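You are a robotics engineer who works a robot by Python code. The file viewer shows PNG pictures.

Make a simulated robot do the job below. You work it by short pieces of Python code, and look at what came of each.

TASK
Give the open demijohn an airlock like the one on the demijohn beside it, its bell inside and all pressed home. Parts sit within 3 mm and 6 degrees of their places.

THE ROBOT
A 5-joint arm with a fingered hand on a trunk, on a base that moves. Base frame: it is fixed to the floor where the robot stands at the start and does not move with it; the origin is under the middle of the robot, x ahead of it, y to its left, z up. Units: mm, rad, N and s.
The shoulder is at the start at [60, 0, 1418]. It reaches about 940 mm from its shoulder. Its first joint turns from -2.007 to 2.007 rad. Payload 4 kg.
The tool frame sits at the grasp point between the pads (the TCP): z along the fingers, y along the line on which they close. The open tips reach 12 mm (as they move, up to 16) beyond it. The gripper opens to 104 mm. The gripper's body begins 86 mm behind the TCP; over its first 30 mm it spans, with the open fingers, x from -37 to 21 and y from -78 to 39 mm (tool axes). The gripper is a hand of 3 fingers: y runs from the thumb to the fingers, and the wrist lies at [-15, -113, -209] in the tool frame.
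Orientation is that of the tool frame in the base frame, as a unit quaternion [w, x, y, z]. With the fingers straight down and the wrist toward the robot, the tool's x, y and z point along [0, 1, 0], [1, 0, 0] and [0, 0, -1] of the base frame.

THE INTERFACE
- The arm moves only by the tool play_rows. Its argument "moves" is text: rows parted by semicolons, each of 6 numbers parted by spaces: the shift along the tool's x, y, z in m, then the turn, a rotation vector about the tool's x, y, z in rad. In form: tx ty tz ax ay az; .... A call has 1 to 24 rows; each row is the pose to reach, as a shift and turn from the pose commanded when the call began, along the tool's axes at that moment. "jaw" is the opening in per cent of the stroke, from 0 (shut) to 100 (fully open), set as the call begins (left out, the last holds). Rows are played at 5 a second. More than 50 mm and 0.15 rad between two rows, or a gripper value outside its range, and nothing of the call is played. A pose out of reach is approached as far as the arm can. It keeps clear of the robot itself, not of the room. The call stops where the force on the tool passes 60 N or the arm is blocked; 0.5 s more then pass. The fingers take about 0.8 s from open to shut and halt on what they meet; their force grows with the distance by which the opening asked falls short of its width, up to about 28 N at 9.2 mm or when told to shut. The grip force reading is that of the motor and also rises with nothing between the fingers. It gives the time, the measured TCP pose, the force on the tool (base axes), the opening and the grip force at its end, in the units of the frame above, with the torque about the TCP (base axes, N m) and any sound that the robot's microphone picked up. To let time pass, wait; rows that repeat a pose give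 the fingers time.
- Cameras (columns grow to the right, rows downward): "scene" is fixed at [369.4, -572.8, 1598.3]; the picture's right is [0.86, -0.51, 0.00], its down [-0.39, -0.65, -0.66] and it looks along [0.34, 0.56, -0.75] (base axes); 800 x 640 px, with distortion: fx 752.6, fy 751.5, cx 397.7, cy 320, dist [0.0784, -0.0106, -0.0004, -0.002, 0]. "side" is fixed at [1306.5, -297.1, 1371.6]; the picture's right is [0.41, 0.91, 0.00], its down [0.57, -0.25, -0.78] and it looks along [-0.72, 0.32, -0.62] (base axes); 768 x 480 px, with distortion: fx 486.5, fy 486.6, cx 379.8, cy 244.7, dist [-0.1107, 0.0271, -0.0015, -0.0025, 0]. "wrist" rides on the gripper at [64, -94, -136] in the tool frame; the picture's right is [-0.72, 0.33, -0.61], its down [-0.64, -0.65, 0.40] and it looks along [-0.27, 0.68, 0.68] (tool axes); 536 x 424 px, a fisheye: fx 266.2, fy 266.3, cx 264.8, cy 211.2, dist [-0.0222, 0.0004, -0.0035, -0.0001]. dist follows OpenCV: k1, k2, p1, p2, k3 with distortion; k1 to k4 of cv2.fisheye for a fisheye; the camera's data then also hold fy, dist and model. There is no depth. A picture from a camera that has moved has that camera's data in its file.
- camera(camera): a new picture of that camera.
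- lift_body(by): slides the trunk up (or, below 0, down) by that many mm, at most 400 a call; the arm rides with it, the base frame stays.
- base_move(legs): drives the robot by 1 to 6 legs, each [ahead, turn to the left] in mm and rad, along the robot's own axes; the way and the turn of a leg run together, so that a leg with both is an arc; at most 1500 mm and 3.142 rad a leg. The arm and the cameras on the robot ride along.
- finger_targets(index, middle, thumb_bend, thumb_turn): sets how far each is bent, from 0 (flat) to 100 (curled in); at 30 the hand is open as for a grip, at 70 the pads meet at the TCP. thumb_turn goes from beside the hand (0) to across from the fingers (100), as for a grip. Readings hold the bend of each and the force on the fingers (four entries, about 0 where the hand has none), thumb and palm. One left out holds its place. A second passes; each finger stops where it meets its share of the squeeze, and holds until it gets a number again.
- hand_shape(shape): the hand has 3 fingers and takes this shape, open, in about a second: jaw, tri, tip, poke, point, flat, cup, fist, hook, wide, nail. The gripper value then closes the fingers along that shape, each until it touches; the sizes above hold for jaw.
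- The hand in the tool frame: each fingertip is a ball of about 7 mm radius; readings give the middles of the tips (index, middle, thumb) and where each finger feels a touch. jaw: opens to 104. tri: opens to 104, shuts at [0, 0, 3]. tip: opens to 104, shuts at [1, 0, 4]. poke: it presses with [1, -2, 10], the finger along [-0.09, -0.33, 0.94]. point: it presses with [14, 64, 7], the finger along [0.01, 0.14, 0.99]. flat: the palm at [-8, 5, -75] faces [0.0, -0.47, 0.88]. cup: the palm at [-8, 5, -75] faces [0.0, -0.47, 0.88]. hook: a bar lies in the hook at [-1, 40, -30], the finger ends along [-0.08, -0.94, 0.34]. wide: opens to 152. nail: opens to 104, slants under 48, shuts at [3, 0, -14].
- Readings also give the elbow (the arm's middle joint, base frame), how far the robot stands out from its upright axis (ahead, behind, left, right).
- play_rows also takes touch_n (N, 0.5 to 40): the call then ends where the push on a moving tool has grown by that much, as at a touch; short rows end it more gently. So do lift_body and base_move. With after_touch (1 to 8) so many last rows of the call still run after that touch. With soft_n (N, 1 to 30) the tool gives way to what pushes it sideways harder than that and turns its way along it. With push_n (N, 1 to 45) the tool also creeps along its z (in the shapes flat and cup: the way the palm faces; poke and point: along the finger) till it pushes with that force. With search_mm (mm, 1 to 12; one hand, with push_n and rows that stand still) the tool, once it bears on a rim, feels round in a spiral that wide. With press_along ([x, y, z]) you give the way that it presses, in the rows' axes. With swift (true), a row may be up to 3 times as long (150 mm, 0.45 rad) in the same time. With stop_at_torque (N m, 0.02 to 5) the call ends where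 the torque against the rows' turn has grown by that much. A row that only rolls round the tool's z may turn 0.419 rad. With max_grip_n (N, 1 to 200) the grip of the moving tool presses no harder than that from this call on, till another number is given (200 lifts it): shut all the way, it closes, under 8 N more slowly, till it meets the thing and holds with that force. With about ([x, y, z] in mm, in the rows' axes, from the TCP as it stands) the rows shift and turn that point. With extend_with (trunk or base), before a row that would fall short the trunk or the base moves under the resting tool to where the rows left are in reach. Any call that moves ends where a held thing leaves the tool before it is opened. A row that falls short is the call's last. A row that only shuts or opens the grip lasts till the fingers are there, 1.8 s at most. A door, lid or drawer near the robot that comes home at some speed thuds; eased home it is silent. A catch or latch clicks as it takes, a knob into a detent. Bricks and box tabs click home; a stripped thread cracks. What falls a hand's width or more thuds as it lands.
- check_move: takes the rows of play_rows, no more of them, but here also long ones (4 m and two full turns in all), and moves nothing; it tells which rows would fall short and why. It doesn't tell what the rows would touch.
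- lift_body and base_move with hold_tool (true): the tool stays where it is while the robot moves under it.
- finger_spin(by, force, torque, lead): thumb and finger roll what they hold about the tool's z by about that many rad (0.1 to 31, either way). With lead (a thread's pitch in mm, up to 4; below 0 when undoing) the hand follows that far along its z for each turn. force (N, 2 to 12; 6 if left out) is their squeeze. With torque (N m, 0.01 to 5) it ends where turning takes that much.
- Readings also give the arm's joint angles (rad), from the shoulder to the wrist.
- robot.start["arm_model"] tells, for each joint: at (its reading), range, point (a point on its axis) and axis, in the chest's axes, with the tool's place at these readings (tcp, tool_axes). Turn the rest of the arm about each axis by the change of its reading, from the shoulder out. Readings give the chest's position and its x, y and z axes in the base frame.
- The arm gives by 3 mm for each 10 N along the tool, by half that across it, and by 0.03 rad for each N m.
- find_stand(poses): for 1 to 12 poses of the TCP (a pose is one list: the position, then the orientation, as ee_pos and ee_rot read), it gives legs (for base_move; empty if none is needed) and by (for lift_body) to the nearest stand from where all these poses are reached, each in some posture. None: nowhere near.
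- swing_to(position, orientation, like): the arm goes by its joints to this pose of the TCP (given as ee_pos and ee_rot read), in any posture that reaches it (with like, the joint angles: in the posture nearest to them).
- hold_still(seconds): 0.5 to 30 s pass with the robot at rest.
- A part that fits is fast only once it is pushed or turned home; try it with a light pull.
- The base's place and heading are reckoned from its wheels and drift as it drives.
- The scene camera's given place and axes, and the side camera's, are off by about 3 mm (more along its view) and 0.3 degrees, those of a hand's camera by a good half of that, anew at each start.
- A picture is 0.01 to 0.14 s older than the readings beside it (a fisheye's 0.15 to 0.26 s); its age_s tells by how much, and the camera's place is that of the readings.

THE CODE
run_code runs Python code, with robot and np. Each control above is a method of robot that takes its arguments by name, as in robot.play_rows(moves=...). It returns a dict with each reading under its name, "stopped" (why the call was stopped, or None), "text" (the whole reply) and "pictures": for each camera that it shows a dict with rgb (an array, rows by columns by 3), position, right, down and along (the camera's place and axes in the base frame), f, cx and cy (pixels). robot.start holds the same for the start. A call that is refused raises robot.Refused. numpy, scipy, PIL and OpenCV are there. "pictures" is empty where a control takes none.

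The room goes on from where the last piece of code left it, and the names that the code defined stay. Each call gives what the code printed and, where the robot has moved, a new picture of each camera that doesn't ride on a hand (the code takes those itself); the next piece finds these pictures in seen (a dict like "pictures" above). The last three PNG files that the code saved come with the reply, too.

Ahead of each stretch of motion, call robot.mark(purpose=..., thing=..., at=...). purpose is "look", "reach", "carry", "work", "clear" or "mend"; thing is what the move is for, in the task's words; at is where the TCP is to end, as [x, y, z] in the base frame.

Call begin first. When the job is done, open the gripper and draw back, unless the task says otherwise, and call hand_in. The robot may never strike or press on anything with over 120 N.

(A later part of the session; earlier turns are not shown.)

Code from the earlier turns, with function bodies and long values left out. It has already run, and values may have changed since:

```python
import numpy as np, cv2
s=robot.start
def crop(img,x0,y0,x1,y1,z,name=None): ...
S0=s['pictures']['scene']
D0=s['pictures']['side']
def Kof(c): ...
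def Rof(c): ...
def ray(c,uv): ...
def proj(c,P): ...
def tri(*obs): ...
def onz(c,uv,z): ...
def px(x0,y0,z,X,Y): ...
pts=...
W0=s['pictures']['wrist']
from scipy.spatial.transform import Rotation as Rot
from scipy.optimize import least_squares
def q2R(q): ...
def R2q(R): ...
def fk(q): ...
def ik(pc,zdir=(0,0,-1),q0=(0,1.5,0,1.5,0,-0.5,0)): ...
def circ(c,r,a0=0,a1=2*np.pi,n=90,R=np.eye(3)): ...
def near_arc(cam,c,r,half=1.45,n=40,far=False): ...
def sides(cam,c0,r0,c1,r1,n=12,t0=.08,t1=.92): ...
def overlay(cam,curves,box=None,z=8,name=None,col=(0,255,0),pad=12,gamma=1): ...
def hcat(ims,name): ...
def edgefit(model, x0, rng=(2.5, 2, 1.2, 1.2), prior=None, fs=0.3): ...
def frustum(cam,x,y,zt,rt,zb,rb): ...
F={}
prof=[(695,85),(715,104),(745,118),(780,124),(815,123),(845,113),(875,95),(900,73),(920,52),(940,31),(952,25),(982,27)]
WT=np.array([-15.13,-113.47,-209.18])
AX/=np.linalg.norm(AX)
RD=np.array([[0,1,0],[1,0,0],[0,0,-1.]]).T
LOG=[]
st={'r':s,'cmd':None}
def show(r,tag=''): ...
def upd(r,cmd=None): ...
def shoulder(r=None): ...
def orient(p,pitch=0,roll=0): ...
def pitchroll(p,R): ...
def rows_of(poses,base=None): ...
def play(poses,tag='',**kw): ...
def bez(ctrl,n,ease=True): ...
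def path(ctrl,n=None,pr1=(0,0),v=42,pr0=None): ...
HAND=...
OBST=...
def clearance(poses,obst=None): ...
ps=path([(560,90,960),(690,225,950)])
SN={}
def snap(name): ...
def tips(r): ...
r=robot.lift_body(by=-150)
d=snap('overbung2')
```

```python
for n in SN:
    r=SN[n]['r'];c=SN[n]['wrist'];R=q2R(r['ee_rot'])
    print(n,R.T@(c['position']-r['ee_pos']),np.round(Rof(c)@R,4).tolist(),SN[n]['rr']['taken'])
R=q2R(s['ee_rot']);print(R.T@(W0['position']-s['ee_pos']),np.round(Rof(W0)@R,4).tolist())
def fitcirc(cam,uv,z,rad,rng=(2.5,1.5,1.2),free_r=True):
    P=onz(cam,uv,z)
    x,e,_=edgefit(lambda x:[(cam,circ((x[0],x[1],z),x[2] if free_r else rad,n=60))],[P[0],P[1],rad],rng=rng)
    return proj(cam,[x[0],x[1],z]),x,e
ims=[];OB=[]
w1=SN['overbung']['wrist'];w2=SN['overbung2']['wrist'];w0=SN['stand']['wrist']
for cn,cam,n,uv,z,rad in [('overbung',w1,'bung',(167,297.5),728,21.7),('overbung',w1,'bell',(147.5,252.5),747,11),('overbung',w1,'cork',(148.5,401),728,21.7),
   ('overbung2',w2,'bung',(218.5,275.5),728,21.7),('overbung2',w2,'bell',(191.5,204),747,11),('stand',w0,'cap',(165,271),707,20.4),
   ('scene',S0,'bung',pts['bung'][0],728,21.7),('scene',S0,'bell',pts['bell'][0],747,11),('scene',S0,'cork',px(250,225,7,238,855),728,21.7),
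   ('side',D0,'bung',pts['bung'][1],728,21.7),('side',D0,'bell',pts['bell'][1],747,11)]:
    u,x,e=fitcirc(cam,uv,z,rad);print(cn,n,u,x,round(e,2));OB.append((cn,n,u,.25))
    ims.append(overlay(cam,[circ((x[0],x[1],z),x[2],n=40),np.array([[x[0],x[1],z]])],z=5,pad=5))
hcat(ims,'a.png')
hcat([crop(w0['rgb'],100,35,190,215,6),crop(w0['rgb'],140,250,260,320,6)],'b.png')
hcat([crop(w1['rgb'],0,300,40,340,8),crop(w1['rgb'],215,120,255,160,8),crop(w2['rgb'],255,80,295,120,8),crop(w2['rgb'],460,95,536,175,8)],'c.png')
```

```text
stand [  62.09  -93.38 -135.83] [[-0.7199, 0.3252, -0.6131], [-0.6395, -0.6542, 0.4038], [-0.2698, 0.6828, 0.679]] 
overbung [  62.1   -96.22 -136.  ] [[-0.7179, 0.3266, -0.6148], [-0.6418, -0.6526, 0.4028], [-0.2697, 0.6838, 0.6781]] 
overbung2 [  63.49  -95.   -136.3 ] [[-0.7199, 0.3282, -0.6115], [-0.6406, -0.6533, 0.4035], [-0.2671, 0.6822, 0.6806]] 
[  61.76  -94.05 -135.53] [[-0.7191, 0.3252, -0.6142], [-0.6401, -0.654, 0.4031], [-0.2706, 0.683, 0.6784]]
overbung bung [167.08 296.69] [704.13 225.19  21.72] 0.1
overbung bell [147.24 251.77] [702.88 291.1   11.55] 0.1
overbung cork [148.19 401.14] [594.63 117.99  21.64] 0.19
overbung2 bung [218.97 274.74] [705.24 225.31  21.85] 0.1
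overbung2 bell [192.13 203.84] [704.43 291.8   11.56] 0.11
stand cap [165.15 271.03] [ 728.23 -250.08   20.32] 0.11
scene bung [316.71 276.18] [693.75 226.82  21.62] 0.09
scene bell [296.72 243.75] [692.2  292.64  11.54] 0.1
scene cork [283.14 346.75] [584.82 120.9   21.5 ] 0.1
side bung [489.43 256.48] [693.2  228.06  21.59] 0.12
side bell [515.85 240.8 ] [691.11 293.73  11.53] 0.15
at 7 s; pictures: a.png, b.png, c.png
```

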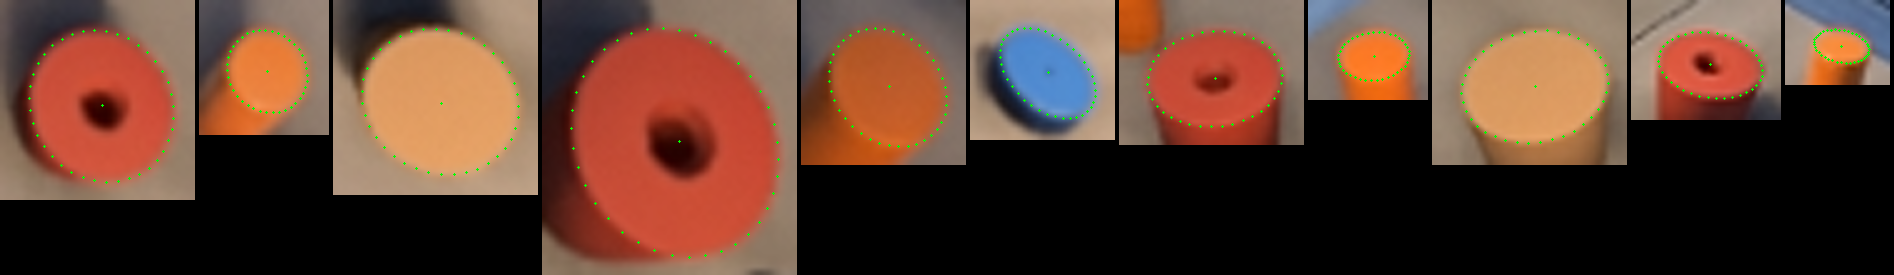

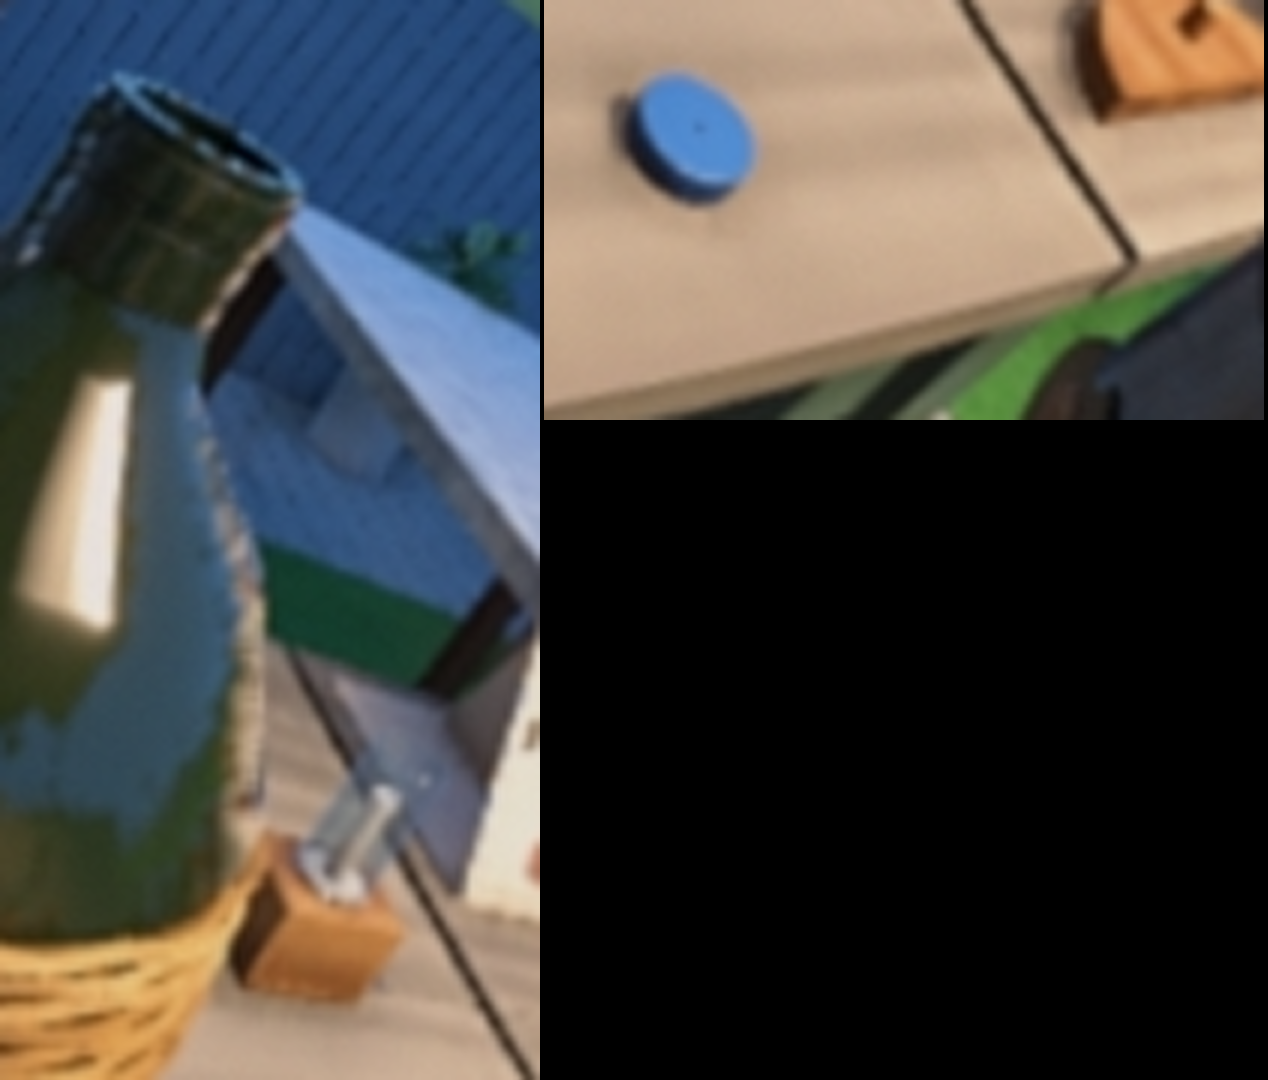

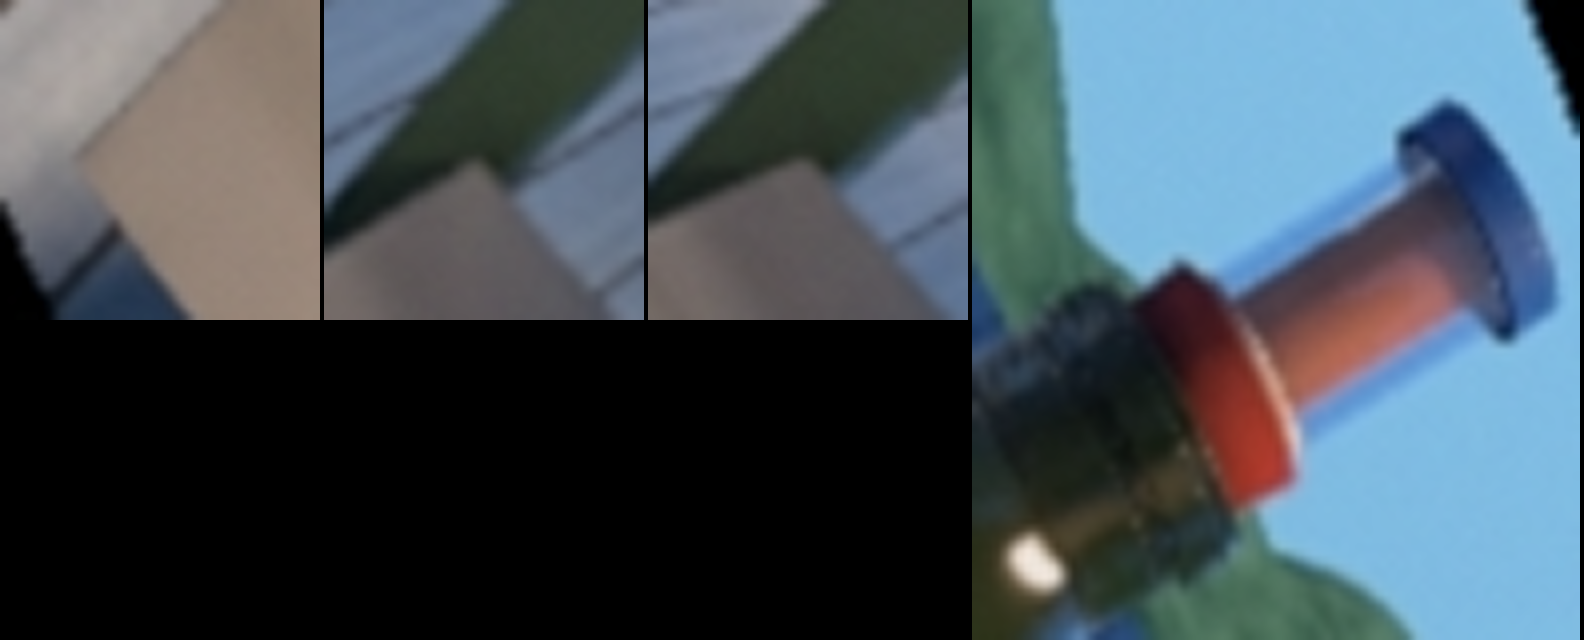

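```python
def boxof(cam,P,pad):
    A=proj(cam,P);return max(0,int(A[:,0].min()-pad)),max(0,int(A[:,1].min()-pad))
TIP=[]  # (camname, point in base by readings, uv, sigma)
def addtips(sn,cn,pad,lst,xoff=0):
    t=tips(SN[sn]['r']);b=boxof(SN[sn][cn],t,pad)
    for i,(X,Y) in lst: TIP.append((cn,sn,t[i],px(b[0],b[1],7,X-xoff,Y),.7))
addtips('overbung2','scene',40,[(0,(474,308)),(1,(541,334)),(2,(242,558))])
addtips('overbung2','side',40,[(1,(1381,421)),(2,(1124,281))],851)
addtips('overbung','scene',30,[(0,(434,244)),(1,(503,273)),(2,(179,499))])
addtips('overbung','side',30,[(1,(1227,347)),(2,(936,215))],746)
for sn in('overbung','overbung2'):
    for i in(1,2):
        t=tips(SN[sn]['r'])[i];o=[(SN[sn][c],uv) for c,n,P,uv,sg in TIP if n==sn and np.allclose(P,t)]
        P,e=tri(*o);print(sn,i,P-t,e)
CAM={'scene':S0,'side':D0,'overbung':w1,'overbung2':w2}
OB=[o for o in OB if o[0]!='stand']
for n in('refcap','cap','tube','blockA','blockB','blockC','blockD','corner'):
    sg=.3 if n in('refcap','cap','tube') else .6
    OB+=[('scene',n,pts[n][0],sg),('side',n,pts[n][1],sg)]
x=F['neck'];OB+=[('scene','neck',proj(S0,x[:3]+[0,0,x[4]]),.3),('side','neck',proj(D0,x[:3]-[0,0,x[4]]),.3)]
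OB+=[('overbung','corner',px(0,300,8,75,158),.5),('overbung','corner2',px(215,120,8,472-324,157),.5),('overbung2','corner2',px(255,80,8,803-648,156),.5),('side','corner2',(685.5,338.5),.8)]
OB+=[('overbung2','refcap',px(460,95,8,1502-972,198),.7)]
def moved(c,d,Rd=np.eye(3),td=np.zeros(3)):
    R=Rof(c);o=dict(c);R2=(Rot.from_rotvec(d[3:]/1000).as_matrix()@R)
    o['position']=Rd@(c['position']+R.T@d[:3])+td;o['right'],o['down'],o['along']=R2@Rd.T;return o
def BA(extra=None):
    names=sorted({o[1] for o in OB});wn=[c for c in CAM if c not in('scene','side')]
    X0=[]
    for n in names:
        o=[(CAM[c],uv) for c,m,uv,sg in OB if m==n];X0.append(tri(*o)[0] if len(o)>1 else onz(*o[0],728))
    def unpack(x):
        Rd=Rot.from_rotvec([0,0,x[2]/1000]).as_matrix();c0=np.array([216,0,0]);td=np.array([x[0],x[1],0])+c0-Rd@c0
        C={'scene':moved(S0,x[3:9],Rd,td),'side':moved(D0,x[9:15],Rd,td)}
        for i,n in enumerate(wn):C[n]=moved(CAM[n],x[15:21]+x[21+6*i:27+6*i])
        k=21+6*len(wn);return C,dict(zip(names,x[k:].reshape(-1,3)))
    sig=np.r_[10,6,10,[2,2,4,4,4,4]*2,[1.2,1.2,2,2.5,2.5,2.5],[.6,.6,.6,1.5,1.5,1.5]*len(wn)]
    def res(x):
        C,P=unpack(x);r=[x[:len(sig)]/sig]
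        for c,n,uv,sg in OB:r.append((proj(C[c],P[n])-uv)/sg)
        for c,sn,t,uv,sg in TIP:r.append((proj(C[c],t)-uv)/sg)
        r.append([(P['corner'][2]-P['corner2'][2])/.5,(P['bung'][2]-P['cork'][2])/.7])
        if extra:r.append(extra(P))
        return np.concatenate(r)
    r=least_squares(res,np.r_[np.zeros(len(sig)),np.ravel(X0)],loss='soft_l1',f_scale=1.5)
    C,P=unpack(r.x);cov=np.linalg.inv(r.jac.T@r.jac);sd=np.sqrt(np.diag(cov))[len(sig):].reshape(-1,3)
    print('drift',r.x[:3],'scene',r.x[3:9],'side',r.x[9:15],'wrist',r.x[15:21],'cost',r.cost)
    for n,q in zip(names,sd):print(n,P[n],q)
    print('big',[(c,n,np.round(proj(C[c],P[n])-uv,1).tolist()) for c,n,uv,sg in OB if np.linalg.norm(proj(C[c],P[n])-uv)>2*sg])
    print('tips',[np.round(proj(C[c],t)-uv,1).tolist() for c,sn,t,uv,sg in TIP])
    return C,P,r.x
C,PT,bx=BA()
```

```text
overbung 1 [-7.78 -0.25 -3.53] [0.02, 0.02]
overbung 2 [-9.11 -1.52 -4.29] [0.84, 0.84]
overbung2 1 [-7.51  1.37 -3.52] [0.37, 0.37]
overbung2 2 [-9.98  2.51 -5.75] [0.6, 0.6]
drift [8.44 0.75 0.29] scene [-0.07 -1.21  0.08 -1.42 -0.36  1.94] side [-0.68 -0.   -1.07 -2.72  0.76  0.13] wrist [-0.55 -0.6  -0.61 -0.   -0.57  0.57] cost 15.431332400055153
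bell [700.41 291.08 752.58] [0.62 0.88 0.96]
blockA [ 918.45 -219.36  737.02] [1.87 1.73 1.87]
blockB [ 933.36 -277.01  739.04] [2.04 1.84 1.93]
blockC [ 980.11 -262.82  739.5 ] [2.02 1.87 1.89]
blockD [ 963.85 -206.93  739.89] [1.86 1.77 1.84]
bung [702.04 226.22 732.97] [0.59 0.79 0.98]
cap [ 710.04 -245.86  711.99] [1.72 1.48 1.58]
cork [593.82 120.36 733.05] [0.75 0.88 1.08]
corner [472.52 294.43 697.43] [1.27 1.26 1.52]
corner2 [1026.9   463.94  697.43] [1.91 1.83 1.5 ]
neck [779.37 -31.52 985.32] [1.14 1.17 0.84]
refcap [ 975.04  185.55 1068.69] [1.07 1.28 0.92]
tube [ 947.54 -241.96  784.91] [1.84 1.7  1.47]
big [('scene', 'corner', [-1.2, -0.5])]
tips [[0.2, 0.7], [-0.1, 0.9], [1.2, -0.4], [-0.5, 0.1], [-0.2, 0.1], [-0.6, 0.3], [-0.2, 0.1], [-0.3, -1.8], [0.4, -0.4], [1.1, -0.1]]
at 7 s; pictures: none, as the robot has not moved
```

```python
def tcp_for(obj,off):
    p=np.array(obj,float)
    for _ in range(3):p=np.array(obj,float)-orient(p)@np.array(off,float)
    return p
g=tcp_for(PT['bung'],(-1.5,.3,-3.5));print(g)
robot.mark(purpose='reach',thing='bored red bung',at=g.tolist())
ps=path([g+[0,0,45],g],n=5,pr0=(0,0));print(clearance(ps))
r=play(ps,'at bung');d=snap('atbung')
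def wcam(sn): return moved(SN[sn]['wrist'],bx[15:21])
def fcam(sn,c):
    o=dict(C[c]);o['rgb']=SN[sn][c]['rgb'];o.pop('_f',None);return o
cv=[circ(PT['bung'],21.7),tips(r)]
hcat([overlay(wcam('atbung'),cv,z=4,pad=30,gamma=.7)]+[overlay(fcam('atbung',c),cv,z=7,pad=25,gamma=.7) for c in('scene','side')],'a.png')
u,x,e=fitcirc(wcam('atbung'),proj(wcam('atbung'),PT['bung']),PT['bung'][2],21.7,rng=(4,2.5,1.2));print(u,x,e)
```

```text
[701.11 227.43 729.47]
(90.2, 3, (0, 55, -40))
at bung t 8.4 pos [700.9, 227.2, 728.1] z [0.001, -0.003, -1.0] F [0.1, 0.4, 0.0] M [-0.02, -0.01, 0.01] open 73.2 grip 0.1 stopped None
[256.65 264.13] [696.62 227.71  20.6 ] 0.1044181270962321
at 8 s; pictures: scene, side, a.png
```

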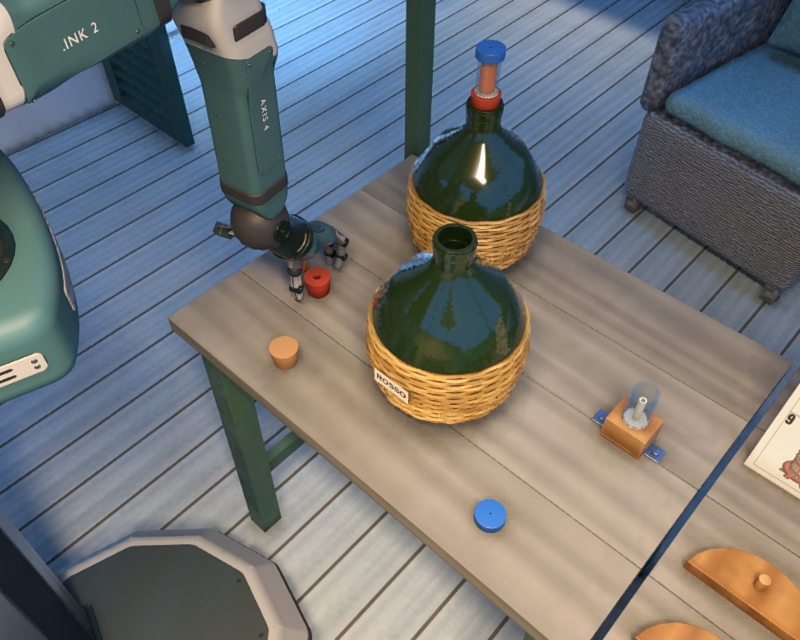

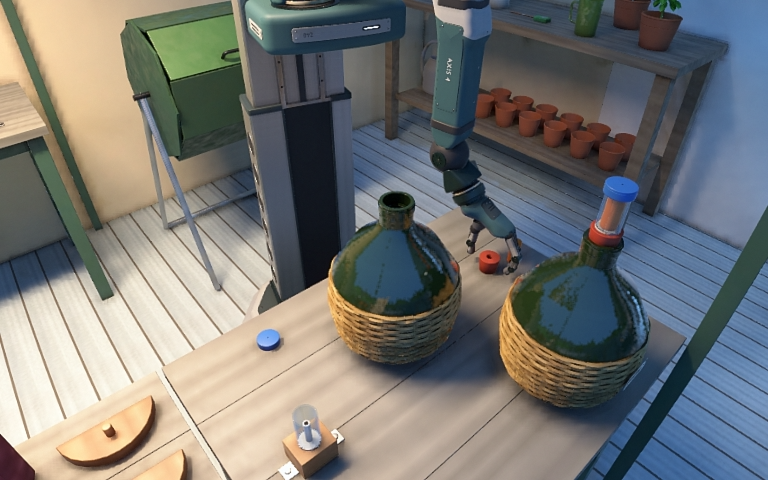

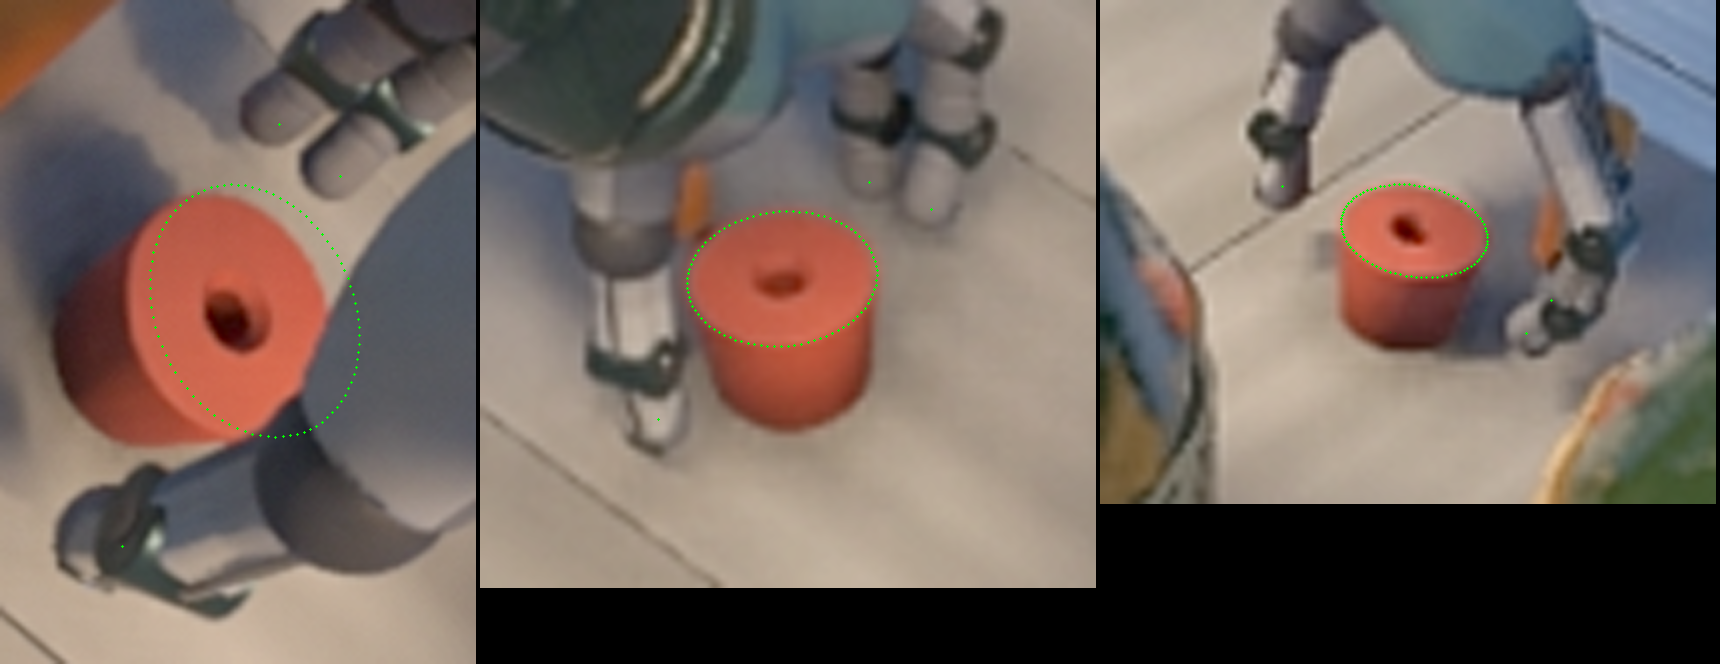

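```python
import time
print(SN['atbung']['wrist']['age_s'],SN['atbung']['wrist']['position'],SN['atbung']['rr']['text'])
def snap(name,wait=.35):
    if wait: time.sleep(wait)
    d={'r':st['r']}
    for c in('scene','side','wrist'):
        r=robot.camera(camera=c);d[c]=r['pictures'][c]
    d['rr']=r;SN[name]=d;return d
d=snap('atbung2',0);print(d['wrist']['age_s'],d['wrist']['position'])
hcat([overlay(wcam('atbung2'),cv,z=4,pad=30,gamma=.7)]+[overlay(fcam('atbung2',c),cv,z=7,pad=25,gamma=.7) for c in('scene','side')],'a.png')
u,x,e=fitcirc(wcam('atbung2'),proj(wcam('atbung2'),PT['bung']),PT['bung'][2],21.7,rng=(4,2.5,1.2));print(u,x,e)
```

```text
0.204 [586.8 243.  864.1] taken
0.204 [586.8 243.  864.1]
[256.63 264.12] [696.61 227.73  20.59] 0.0818123554876114
at 8 s; pictures: a.png
```

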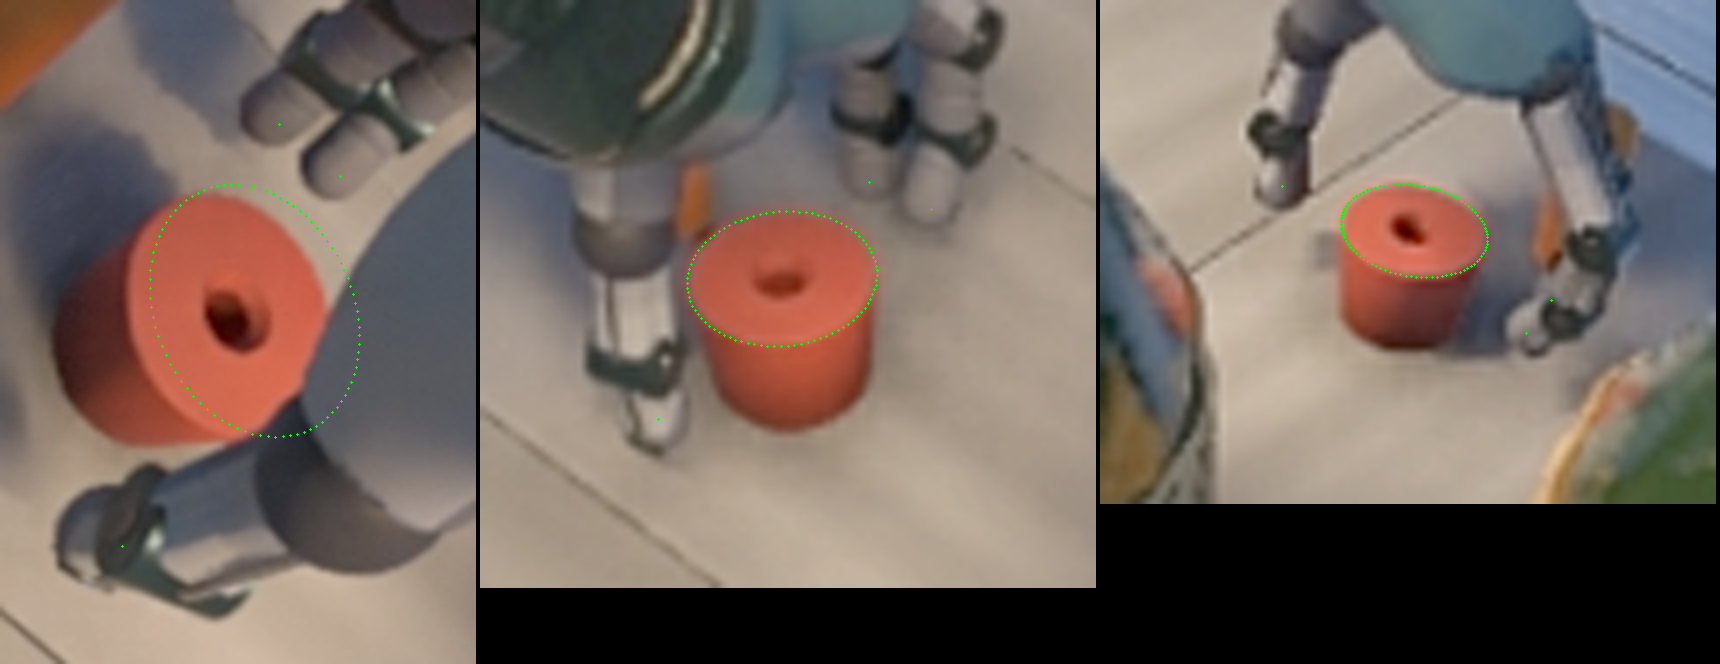

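```python
def still(t=.5):
    r=robot.hold_still(seconds=t);c=st['cmd'];upd(r,c);return r
r=still();show(r)
d=snap('atbung3',0);print(d['wrist']['age_s'],d['wrist']['position'])
cv=[circ(PT['bung'],21.7),tips(r)]
hcat([overlay(wcam('atbung3'),cv,z=4,pad=30,gamma=.7)]+[overlay(fcam('atbung3',c),cv,z=7,pad=25,gamma=.7) for c in('scene','side')],'a.png')
u,x,e=fitcirc(wcam('atbung3'),proj(wcam('atbung3'),PT['bung']),PT['bung'][2],21.7,rng=(4,2.5,1.2));print(u,x,e)
```

```text
t 8.9 pos [700.9, 227.2, 728.5] z [0.001, -0.003, -1.0] F [0.3, -0.9, 0.6] M [0.01, -0.02, -0.01] open 73.2 grip 0.1 stopped None
0.213 [586.7 242.9 864.4]
[260.25 262.17] [700.51 227.37  21.22] 0.09311927956125762
at 9 s; pictures: scene, side, a.png
```

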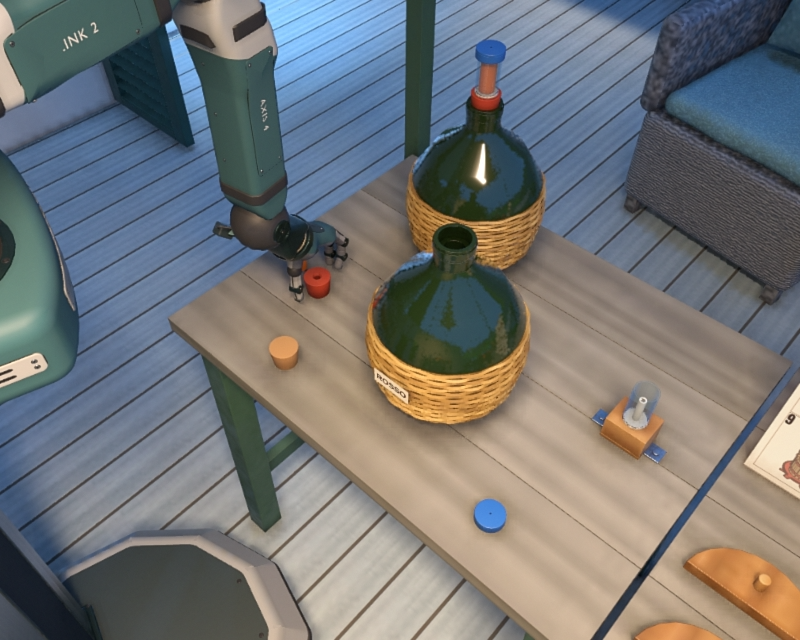

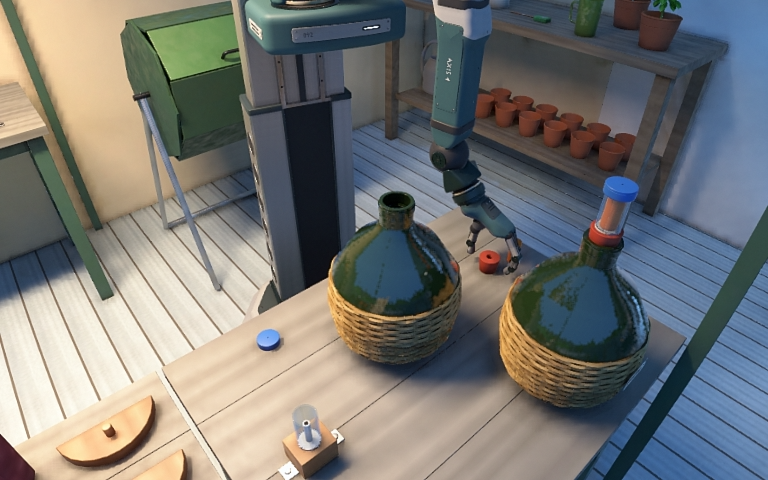

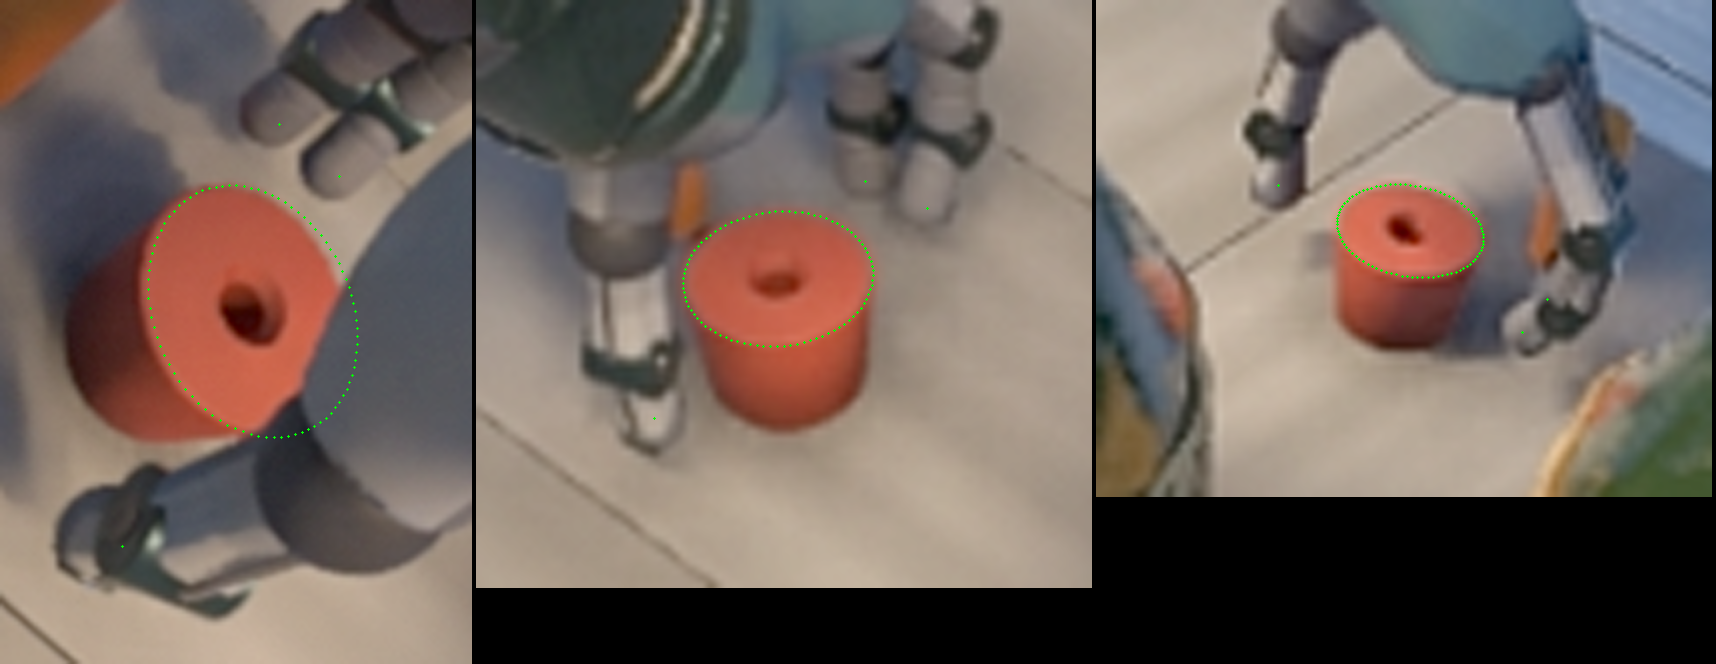

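```python
OB.append(('atbung3','bung',u,.3));CAM['atbung3']=SN['atbung3']['wrist']
p,R=st['cmd'];p=p+[0.3,0.2,-1.5]
r=play([(p,orient(p))]*3,'grip',jaw=0);print(r['text'])
d=snap('gripbung',0)
cv=[circ(PT['bung'],21.7),tips(r)]
hcat([overlay(wcam('gripbung'),cv,z=4,pad=30,gamma=.7)]+[overlay(fcam('gripbung',c),cv,z=7,pad=25,gamma=.7) for c in('scene','side')],'a.png')
```

```text
grip t 9.9 pos [701.9, 228.6, 728.9] z [0.001, -0.003, -1.0] F [0.0, 0.4, -0.5] M [0.02, -0.01, -0.01] open 49.4 grip 0.0 stopped None
time: 9.9
ee_pos: [701.9, 228.6, 728.9]
ee_rot: [0.001, 0.526, 0.851, -0.001]
ft_force: [0.0, 0.4, -0.5]
mean force: [0.0, 0.04, 0.25]
moment: [0.02, -0.01, -0.01]
opening: 49.4
finger_force: 0.0
shape: jaw
bend: [53.0, 51.0, 50.0, 100.0]
finger forces: [0.0, 0.0, 0.0, 0.0, 0.0, 0.0]
fingertips: [[5.7, 28.4, 3.9], [-10.9, 31.3, 4.4], [0.0, -32.5, 2.4]]
joint angles: [-0.456, 1.388, 0.0, 1.778, 0.0, -0.67, -0.005]
elbow: [579.3, 152.3, 1291.3]
joints allow a turn about the tool's z of: [0.0, 0.0]
trunk travel left (down, up): [-781.0, 209.0]
robot x, y, heading: [216.7, 1.2, 0.007]
stands out: [554.0, 286.0, 326.0, 326.0]
chest position: [216.0, -0.2, 1267.9]
chest axes: [[1.0, 0.005, 0.0], [-0.005, 1.0, -0.0002], [0.0, 0.0002, 1.0]]
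at 10 s; pictures: scene, side, a.png
```

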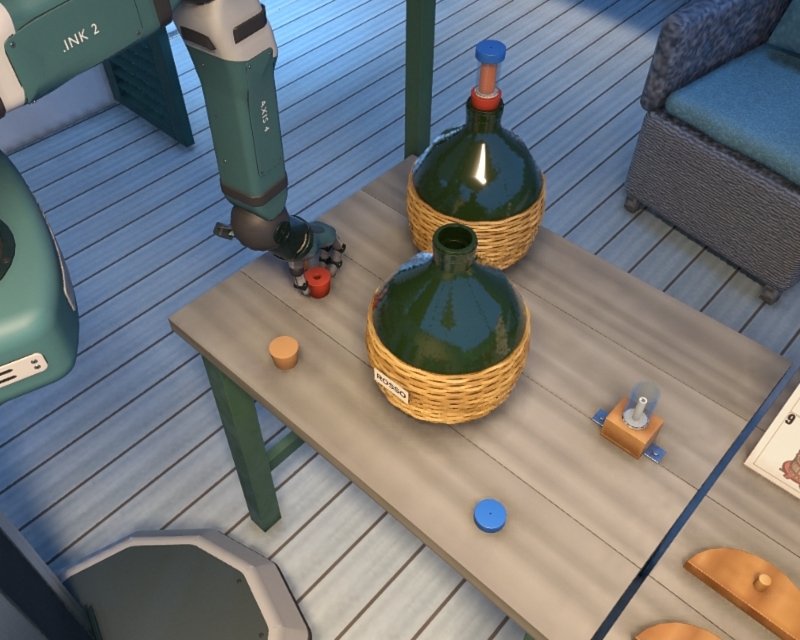

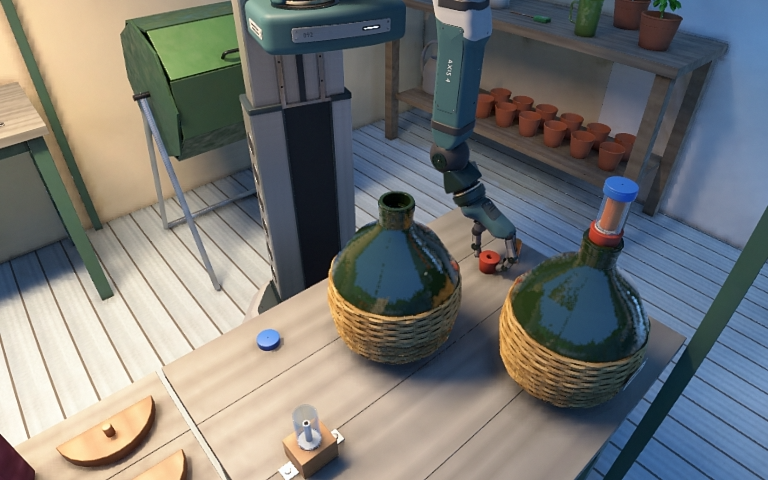

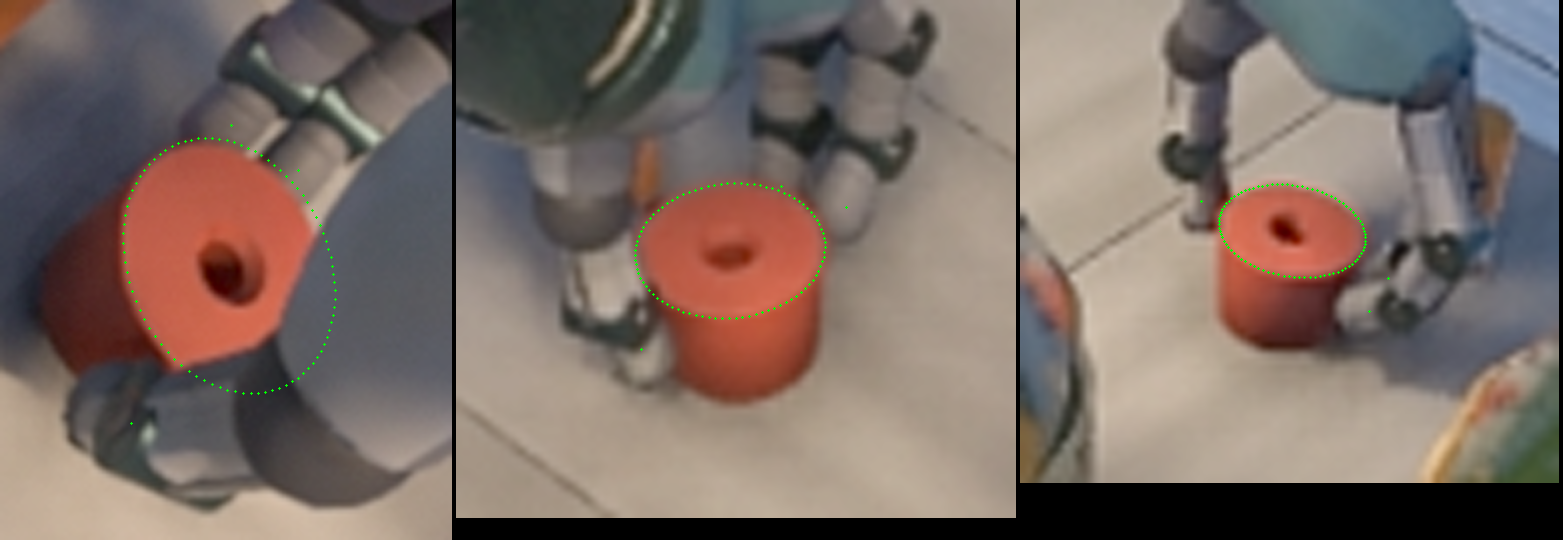

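```python
r=still();print(r['text'])
d=snap('gripbung',0)
cv=[circ(PT['bung'],21.7),tips(r)]
hcat([overlay(wcam('gripbung'),cv,z=4,pad=30,gamma=.7)]+[overlay(fcam('gripbung',c),cv,z=7,pad=25,gamma=.7) for c in('scene','side')],'a.png')
```

```text
time: 10.8
ee_pos: [701.9, 228.6, 728.7]
ee_rot: [0.001, 0.526, 0.851, -0.001]
ft_force: [0.9, 0.7, -0.7]
mean force: [-0.02, 0.36, 0.55]
moment: [0.03, 0.07, 0.03]
opening: 35.1
finger_force: 19.5
shape: jaw
bend: [59.0, 58.0, 55.0, 100.0]
finger forces: [9.8, 5.9, 0.0, 0.1, 16.0, 0.1]
fingertips: [[5.9, 21.8, 3.2], [-10.7, 22.8, 4.6], [1.1, -25.8, 3.8]]
touch: [[5.0, 17.8, 2.3], [-9.0, 18.5, 3.2], [-0.2, -21.2, 2.1]]
joint angles: [-0.456, 1.389, 0.0, 1.778, 0.0, -0.67, -0.005]
elbow: [579.3, 152.3, 1291.3]
trunk travel left (down, up): [-781.0, 209.0]
robot x, y, heading: [216.7, 1.2, 0.007]
stands out: [550.0, 286.0, 326.0, 326.0]
chest position: [216.0, -0.2, 1267.8]
chest axes: [[1.0, 0.005, -0.0001], [-0.005, 1.0, -0.0002], [0.0001, 0.0002, 1.0]]
at 11 s; pictures: scene, side, a.png
```

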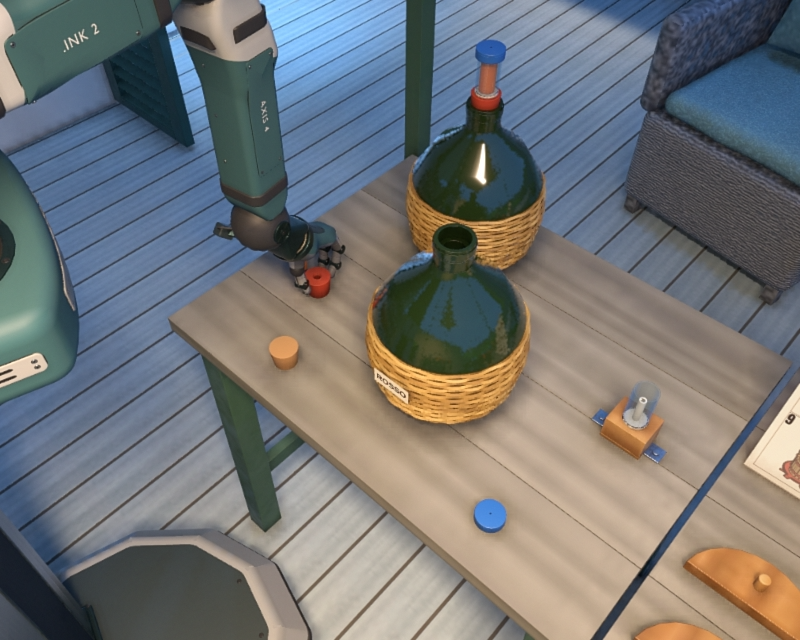

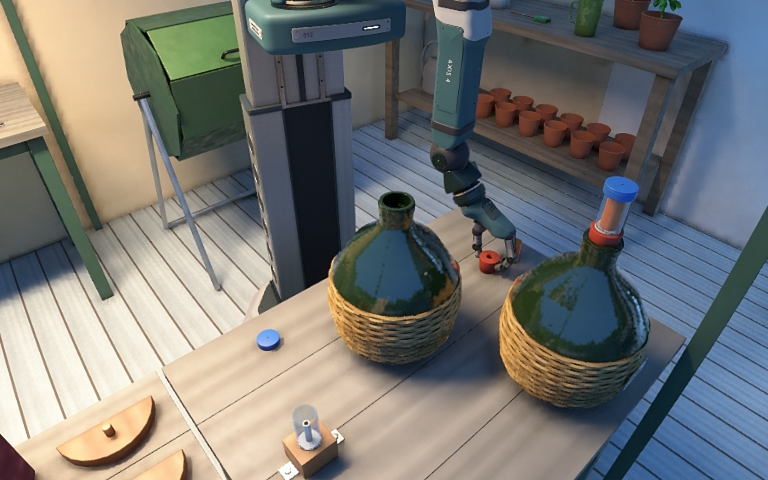

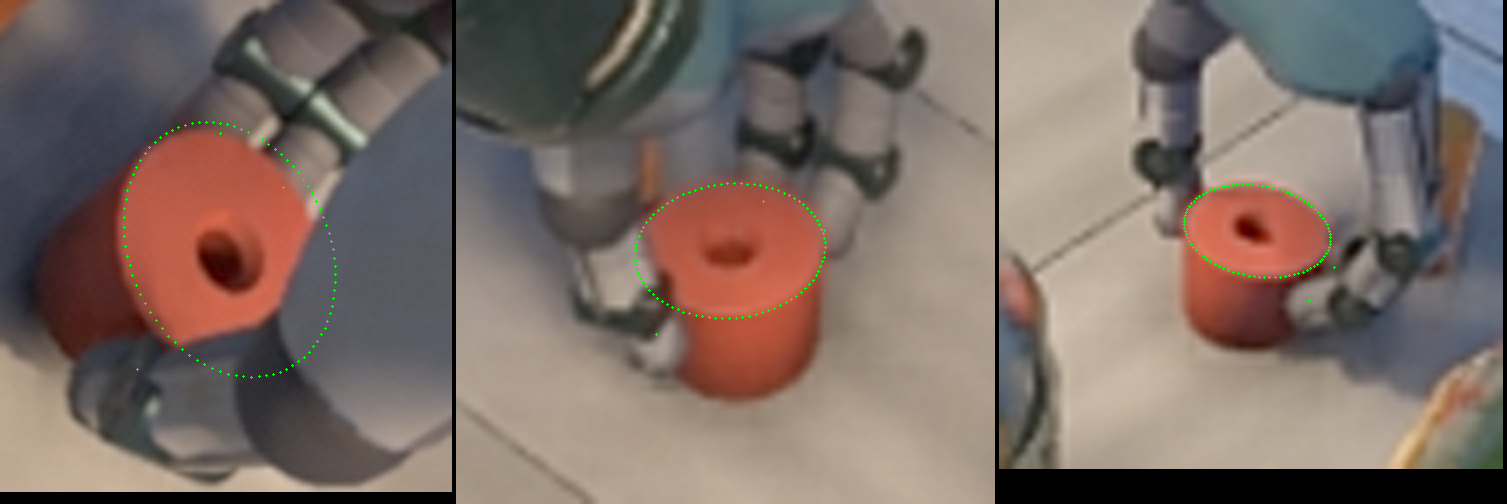

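```python
g=tcp_for([779.4,-31.5,1000],(-2.2,-.7,0));g[2]=1028
robot.mark(purpose='carry',thing='bored red bung into the open demijohn\'s neck',at=[g[0],g[1],1000])
p,R=st['cmd']
ps=path([p+[0,0,200],(740,200,1060),g+[0,10,100],g],pr0=(0,0),v=40)
OB1=[((780,-31.5),[(z+4,r-10 if z<900 else r) for z,r in prof]),((975,185),[(z+4,r-10 if z<900 else r) for z,r in prof]+[(1004,22),(1071,21)])]
print(len(ps),clearance(ps[:-2],OB1),clearance(ps,OB1));print(np.array([q for q,_ in ps]))
print(robot.check_move(moves=rows_of(ps))['text'])
```

```text
18 (32.6, 15, (0, 0, 15)) (4.0, 17, (0, 0, 15))
[[ 701.47  227.58  741.29]
 [ 701.79  227.3   760.26]
 [ 702.58  226.51  784.14]
 [ 704.09  224.74  812.19]
 [ 706.55  221.34  843.58]
 [ 710.18  215.46  877.38]
 [ 715.11  206.13  912.43]
 [ 721.36  192.46  947.33]
 [ 728.76  173.89  980.47]
 [ 736.97  150.5  1010.18]
 [ 745.52  123.08 1035.04]
 [ 753.96   92.98 1054.01]
 [ 761.87   61.8  1066.35]
 [ 768.87   31.39 1071.37]
 [ 774.56    4.14 1068.19]
 [ 778.36  -16.2  1056.65]
 [ 779.99  -26.44 1040.95]
 [ 780.29  -29.37 1028.  ]]
every row is in reach
fingertips at the last pose, as now bent (base frame): [[804.0, -24.0, 1024.0], [803.0, -41.0, 1023.0], [756.0, -25.0, 1024.0]]
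at 11 s; pictures: scene, side
```

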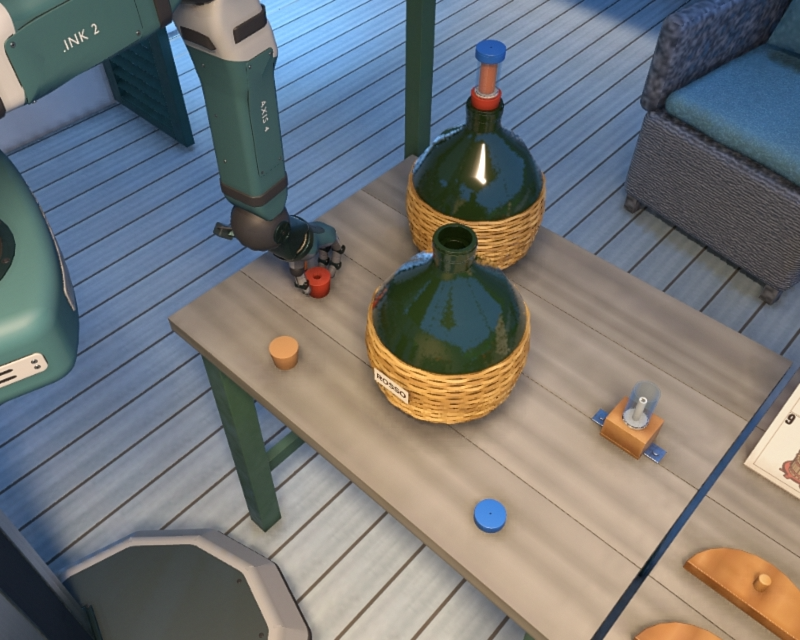

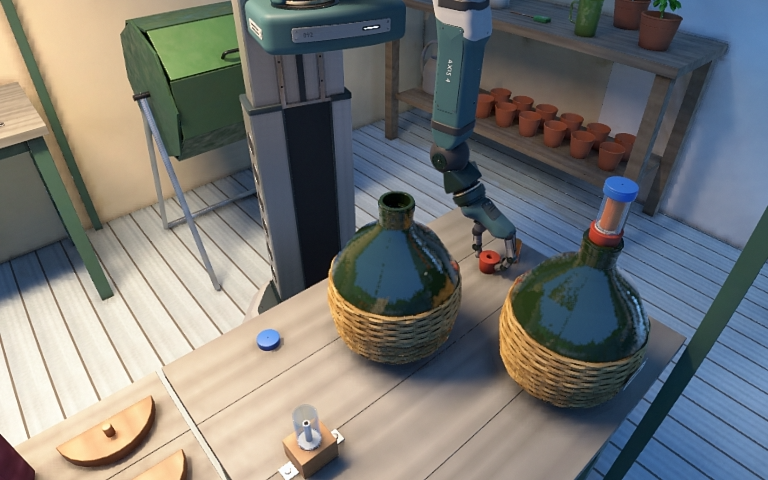

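```python
r=play(ps+[ps[-1]]*2,'over neck');print(r['fingertips'],r.get('touch'),r['finger forces'],r['chest position'])
d=snap('bungneck',0)
R=q2R(r['ee_rot']);p=np.array(r['ee_pos'])
top=p+R@[-2.2,-.7,-2.5];bot=p+R@[-2.2,-.7,30.5]
cv=[circ(top,21.7),circ(bot,18.3),circ(PT['neck'],20.3),tips(r)]
hcat([overlay(wcam('bungneck'),cv,z=5,pad=20,gamma=.6)]+[overlay(fcam('bungneck',c),cv,z=9,pad=12,gamma=.6) for c in('scene','side')],'a.png')
```

```text
over neck t 15.0 pos [780.8, -28.9, 1027.7] z [-0.006, 0.0, -1.0] F [0.4, 0.1, 0.7] M [0.0, 0.01, 0.01] open 30.2 grip 27.9 stopped None
[[5.7, 21.2, 4.3], [-10.8, 23.1, 3.4], [0.0, -26.6, 3.6]] [[3.6, 17.8, 2.4], [-10.7, 19.3, 2.4], [-0.2, -20.1, 1.8]] [16.2, 11.0, 0.1, 0.0, 25.0, 0.0] [215.7, -0.2, 1267.9]
at 15 s; pictures: scene, side, a.png
```

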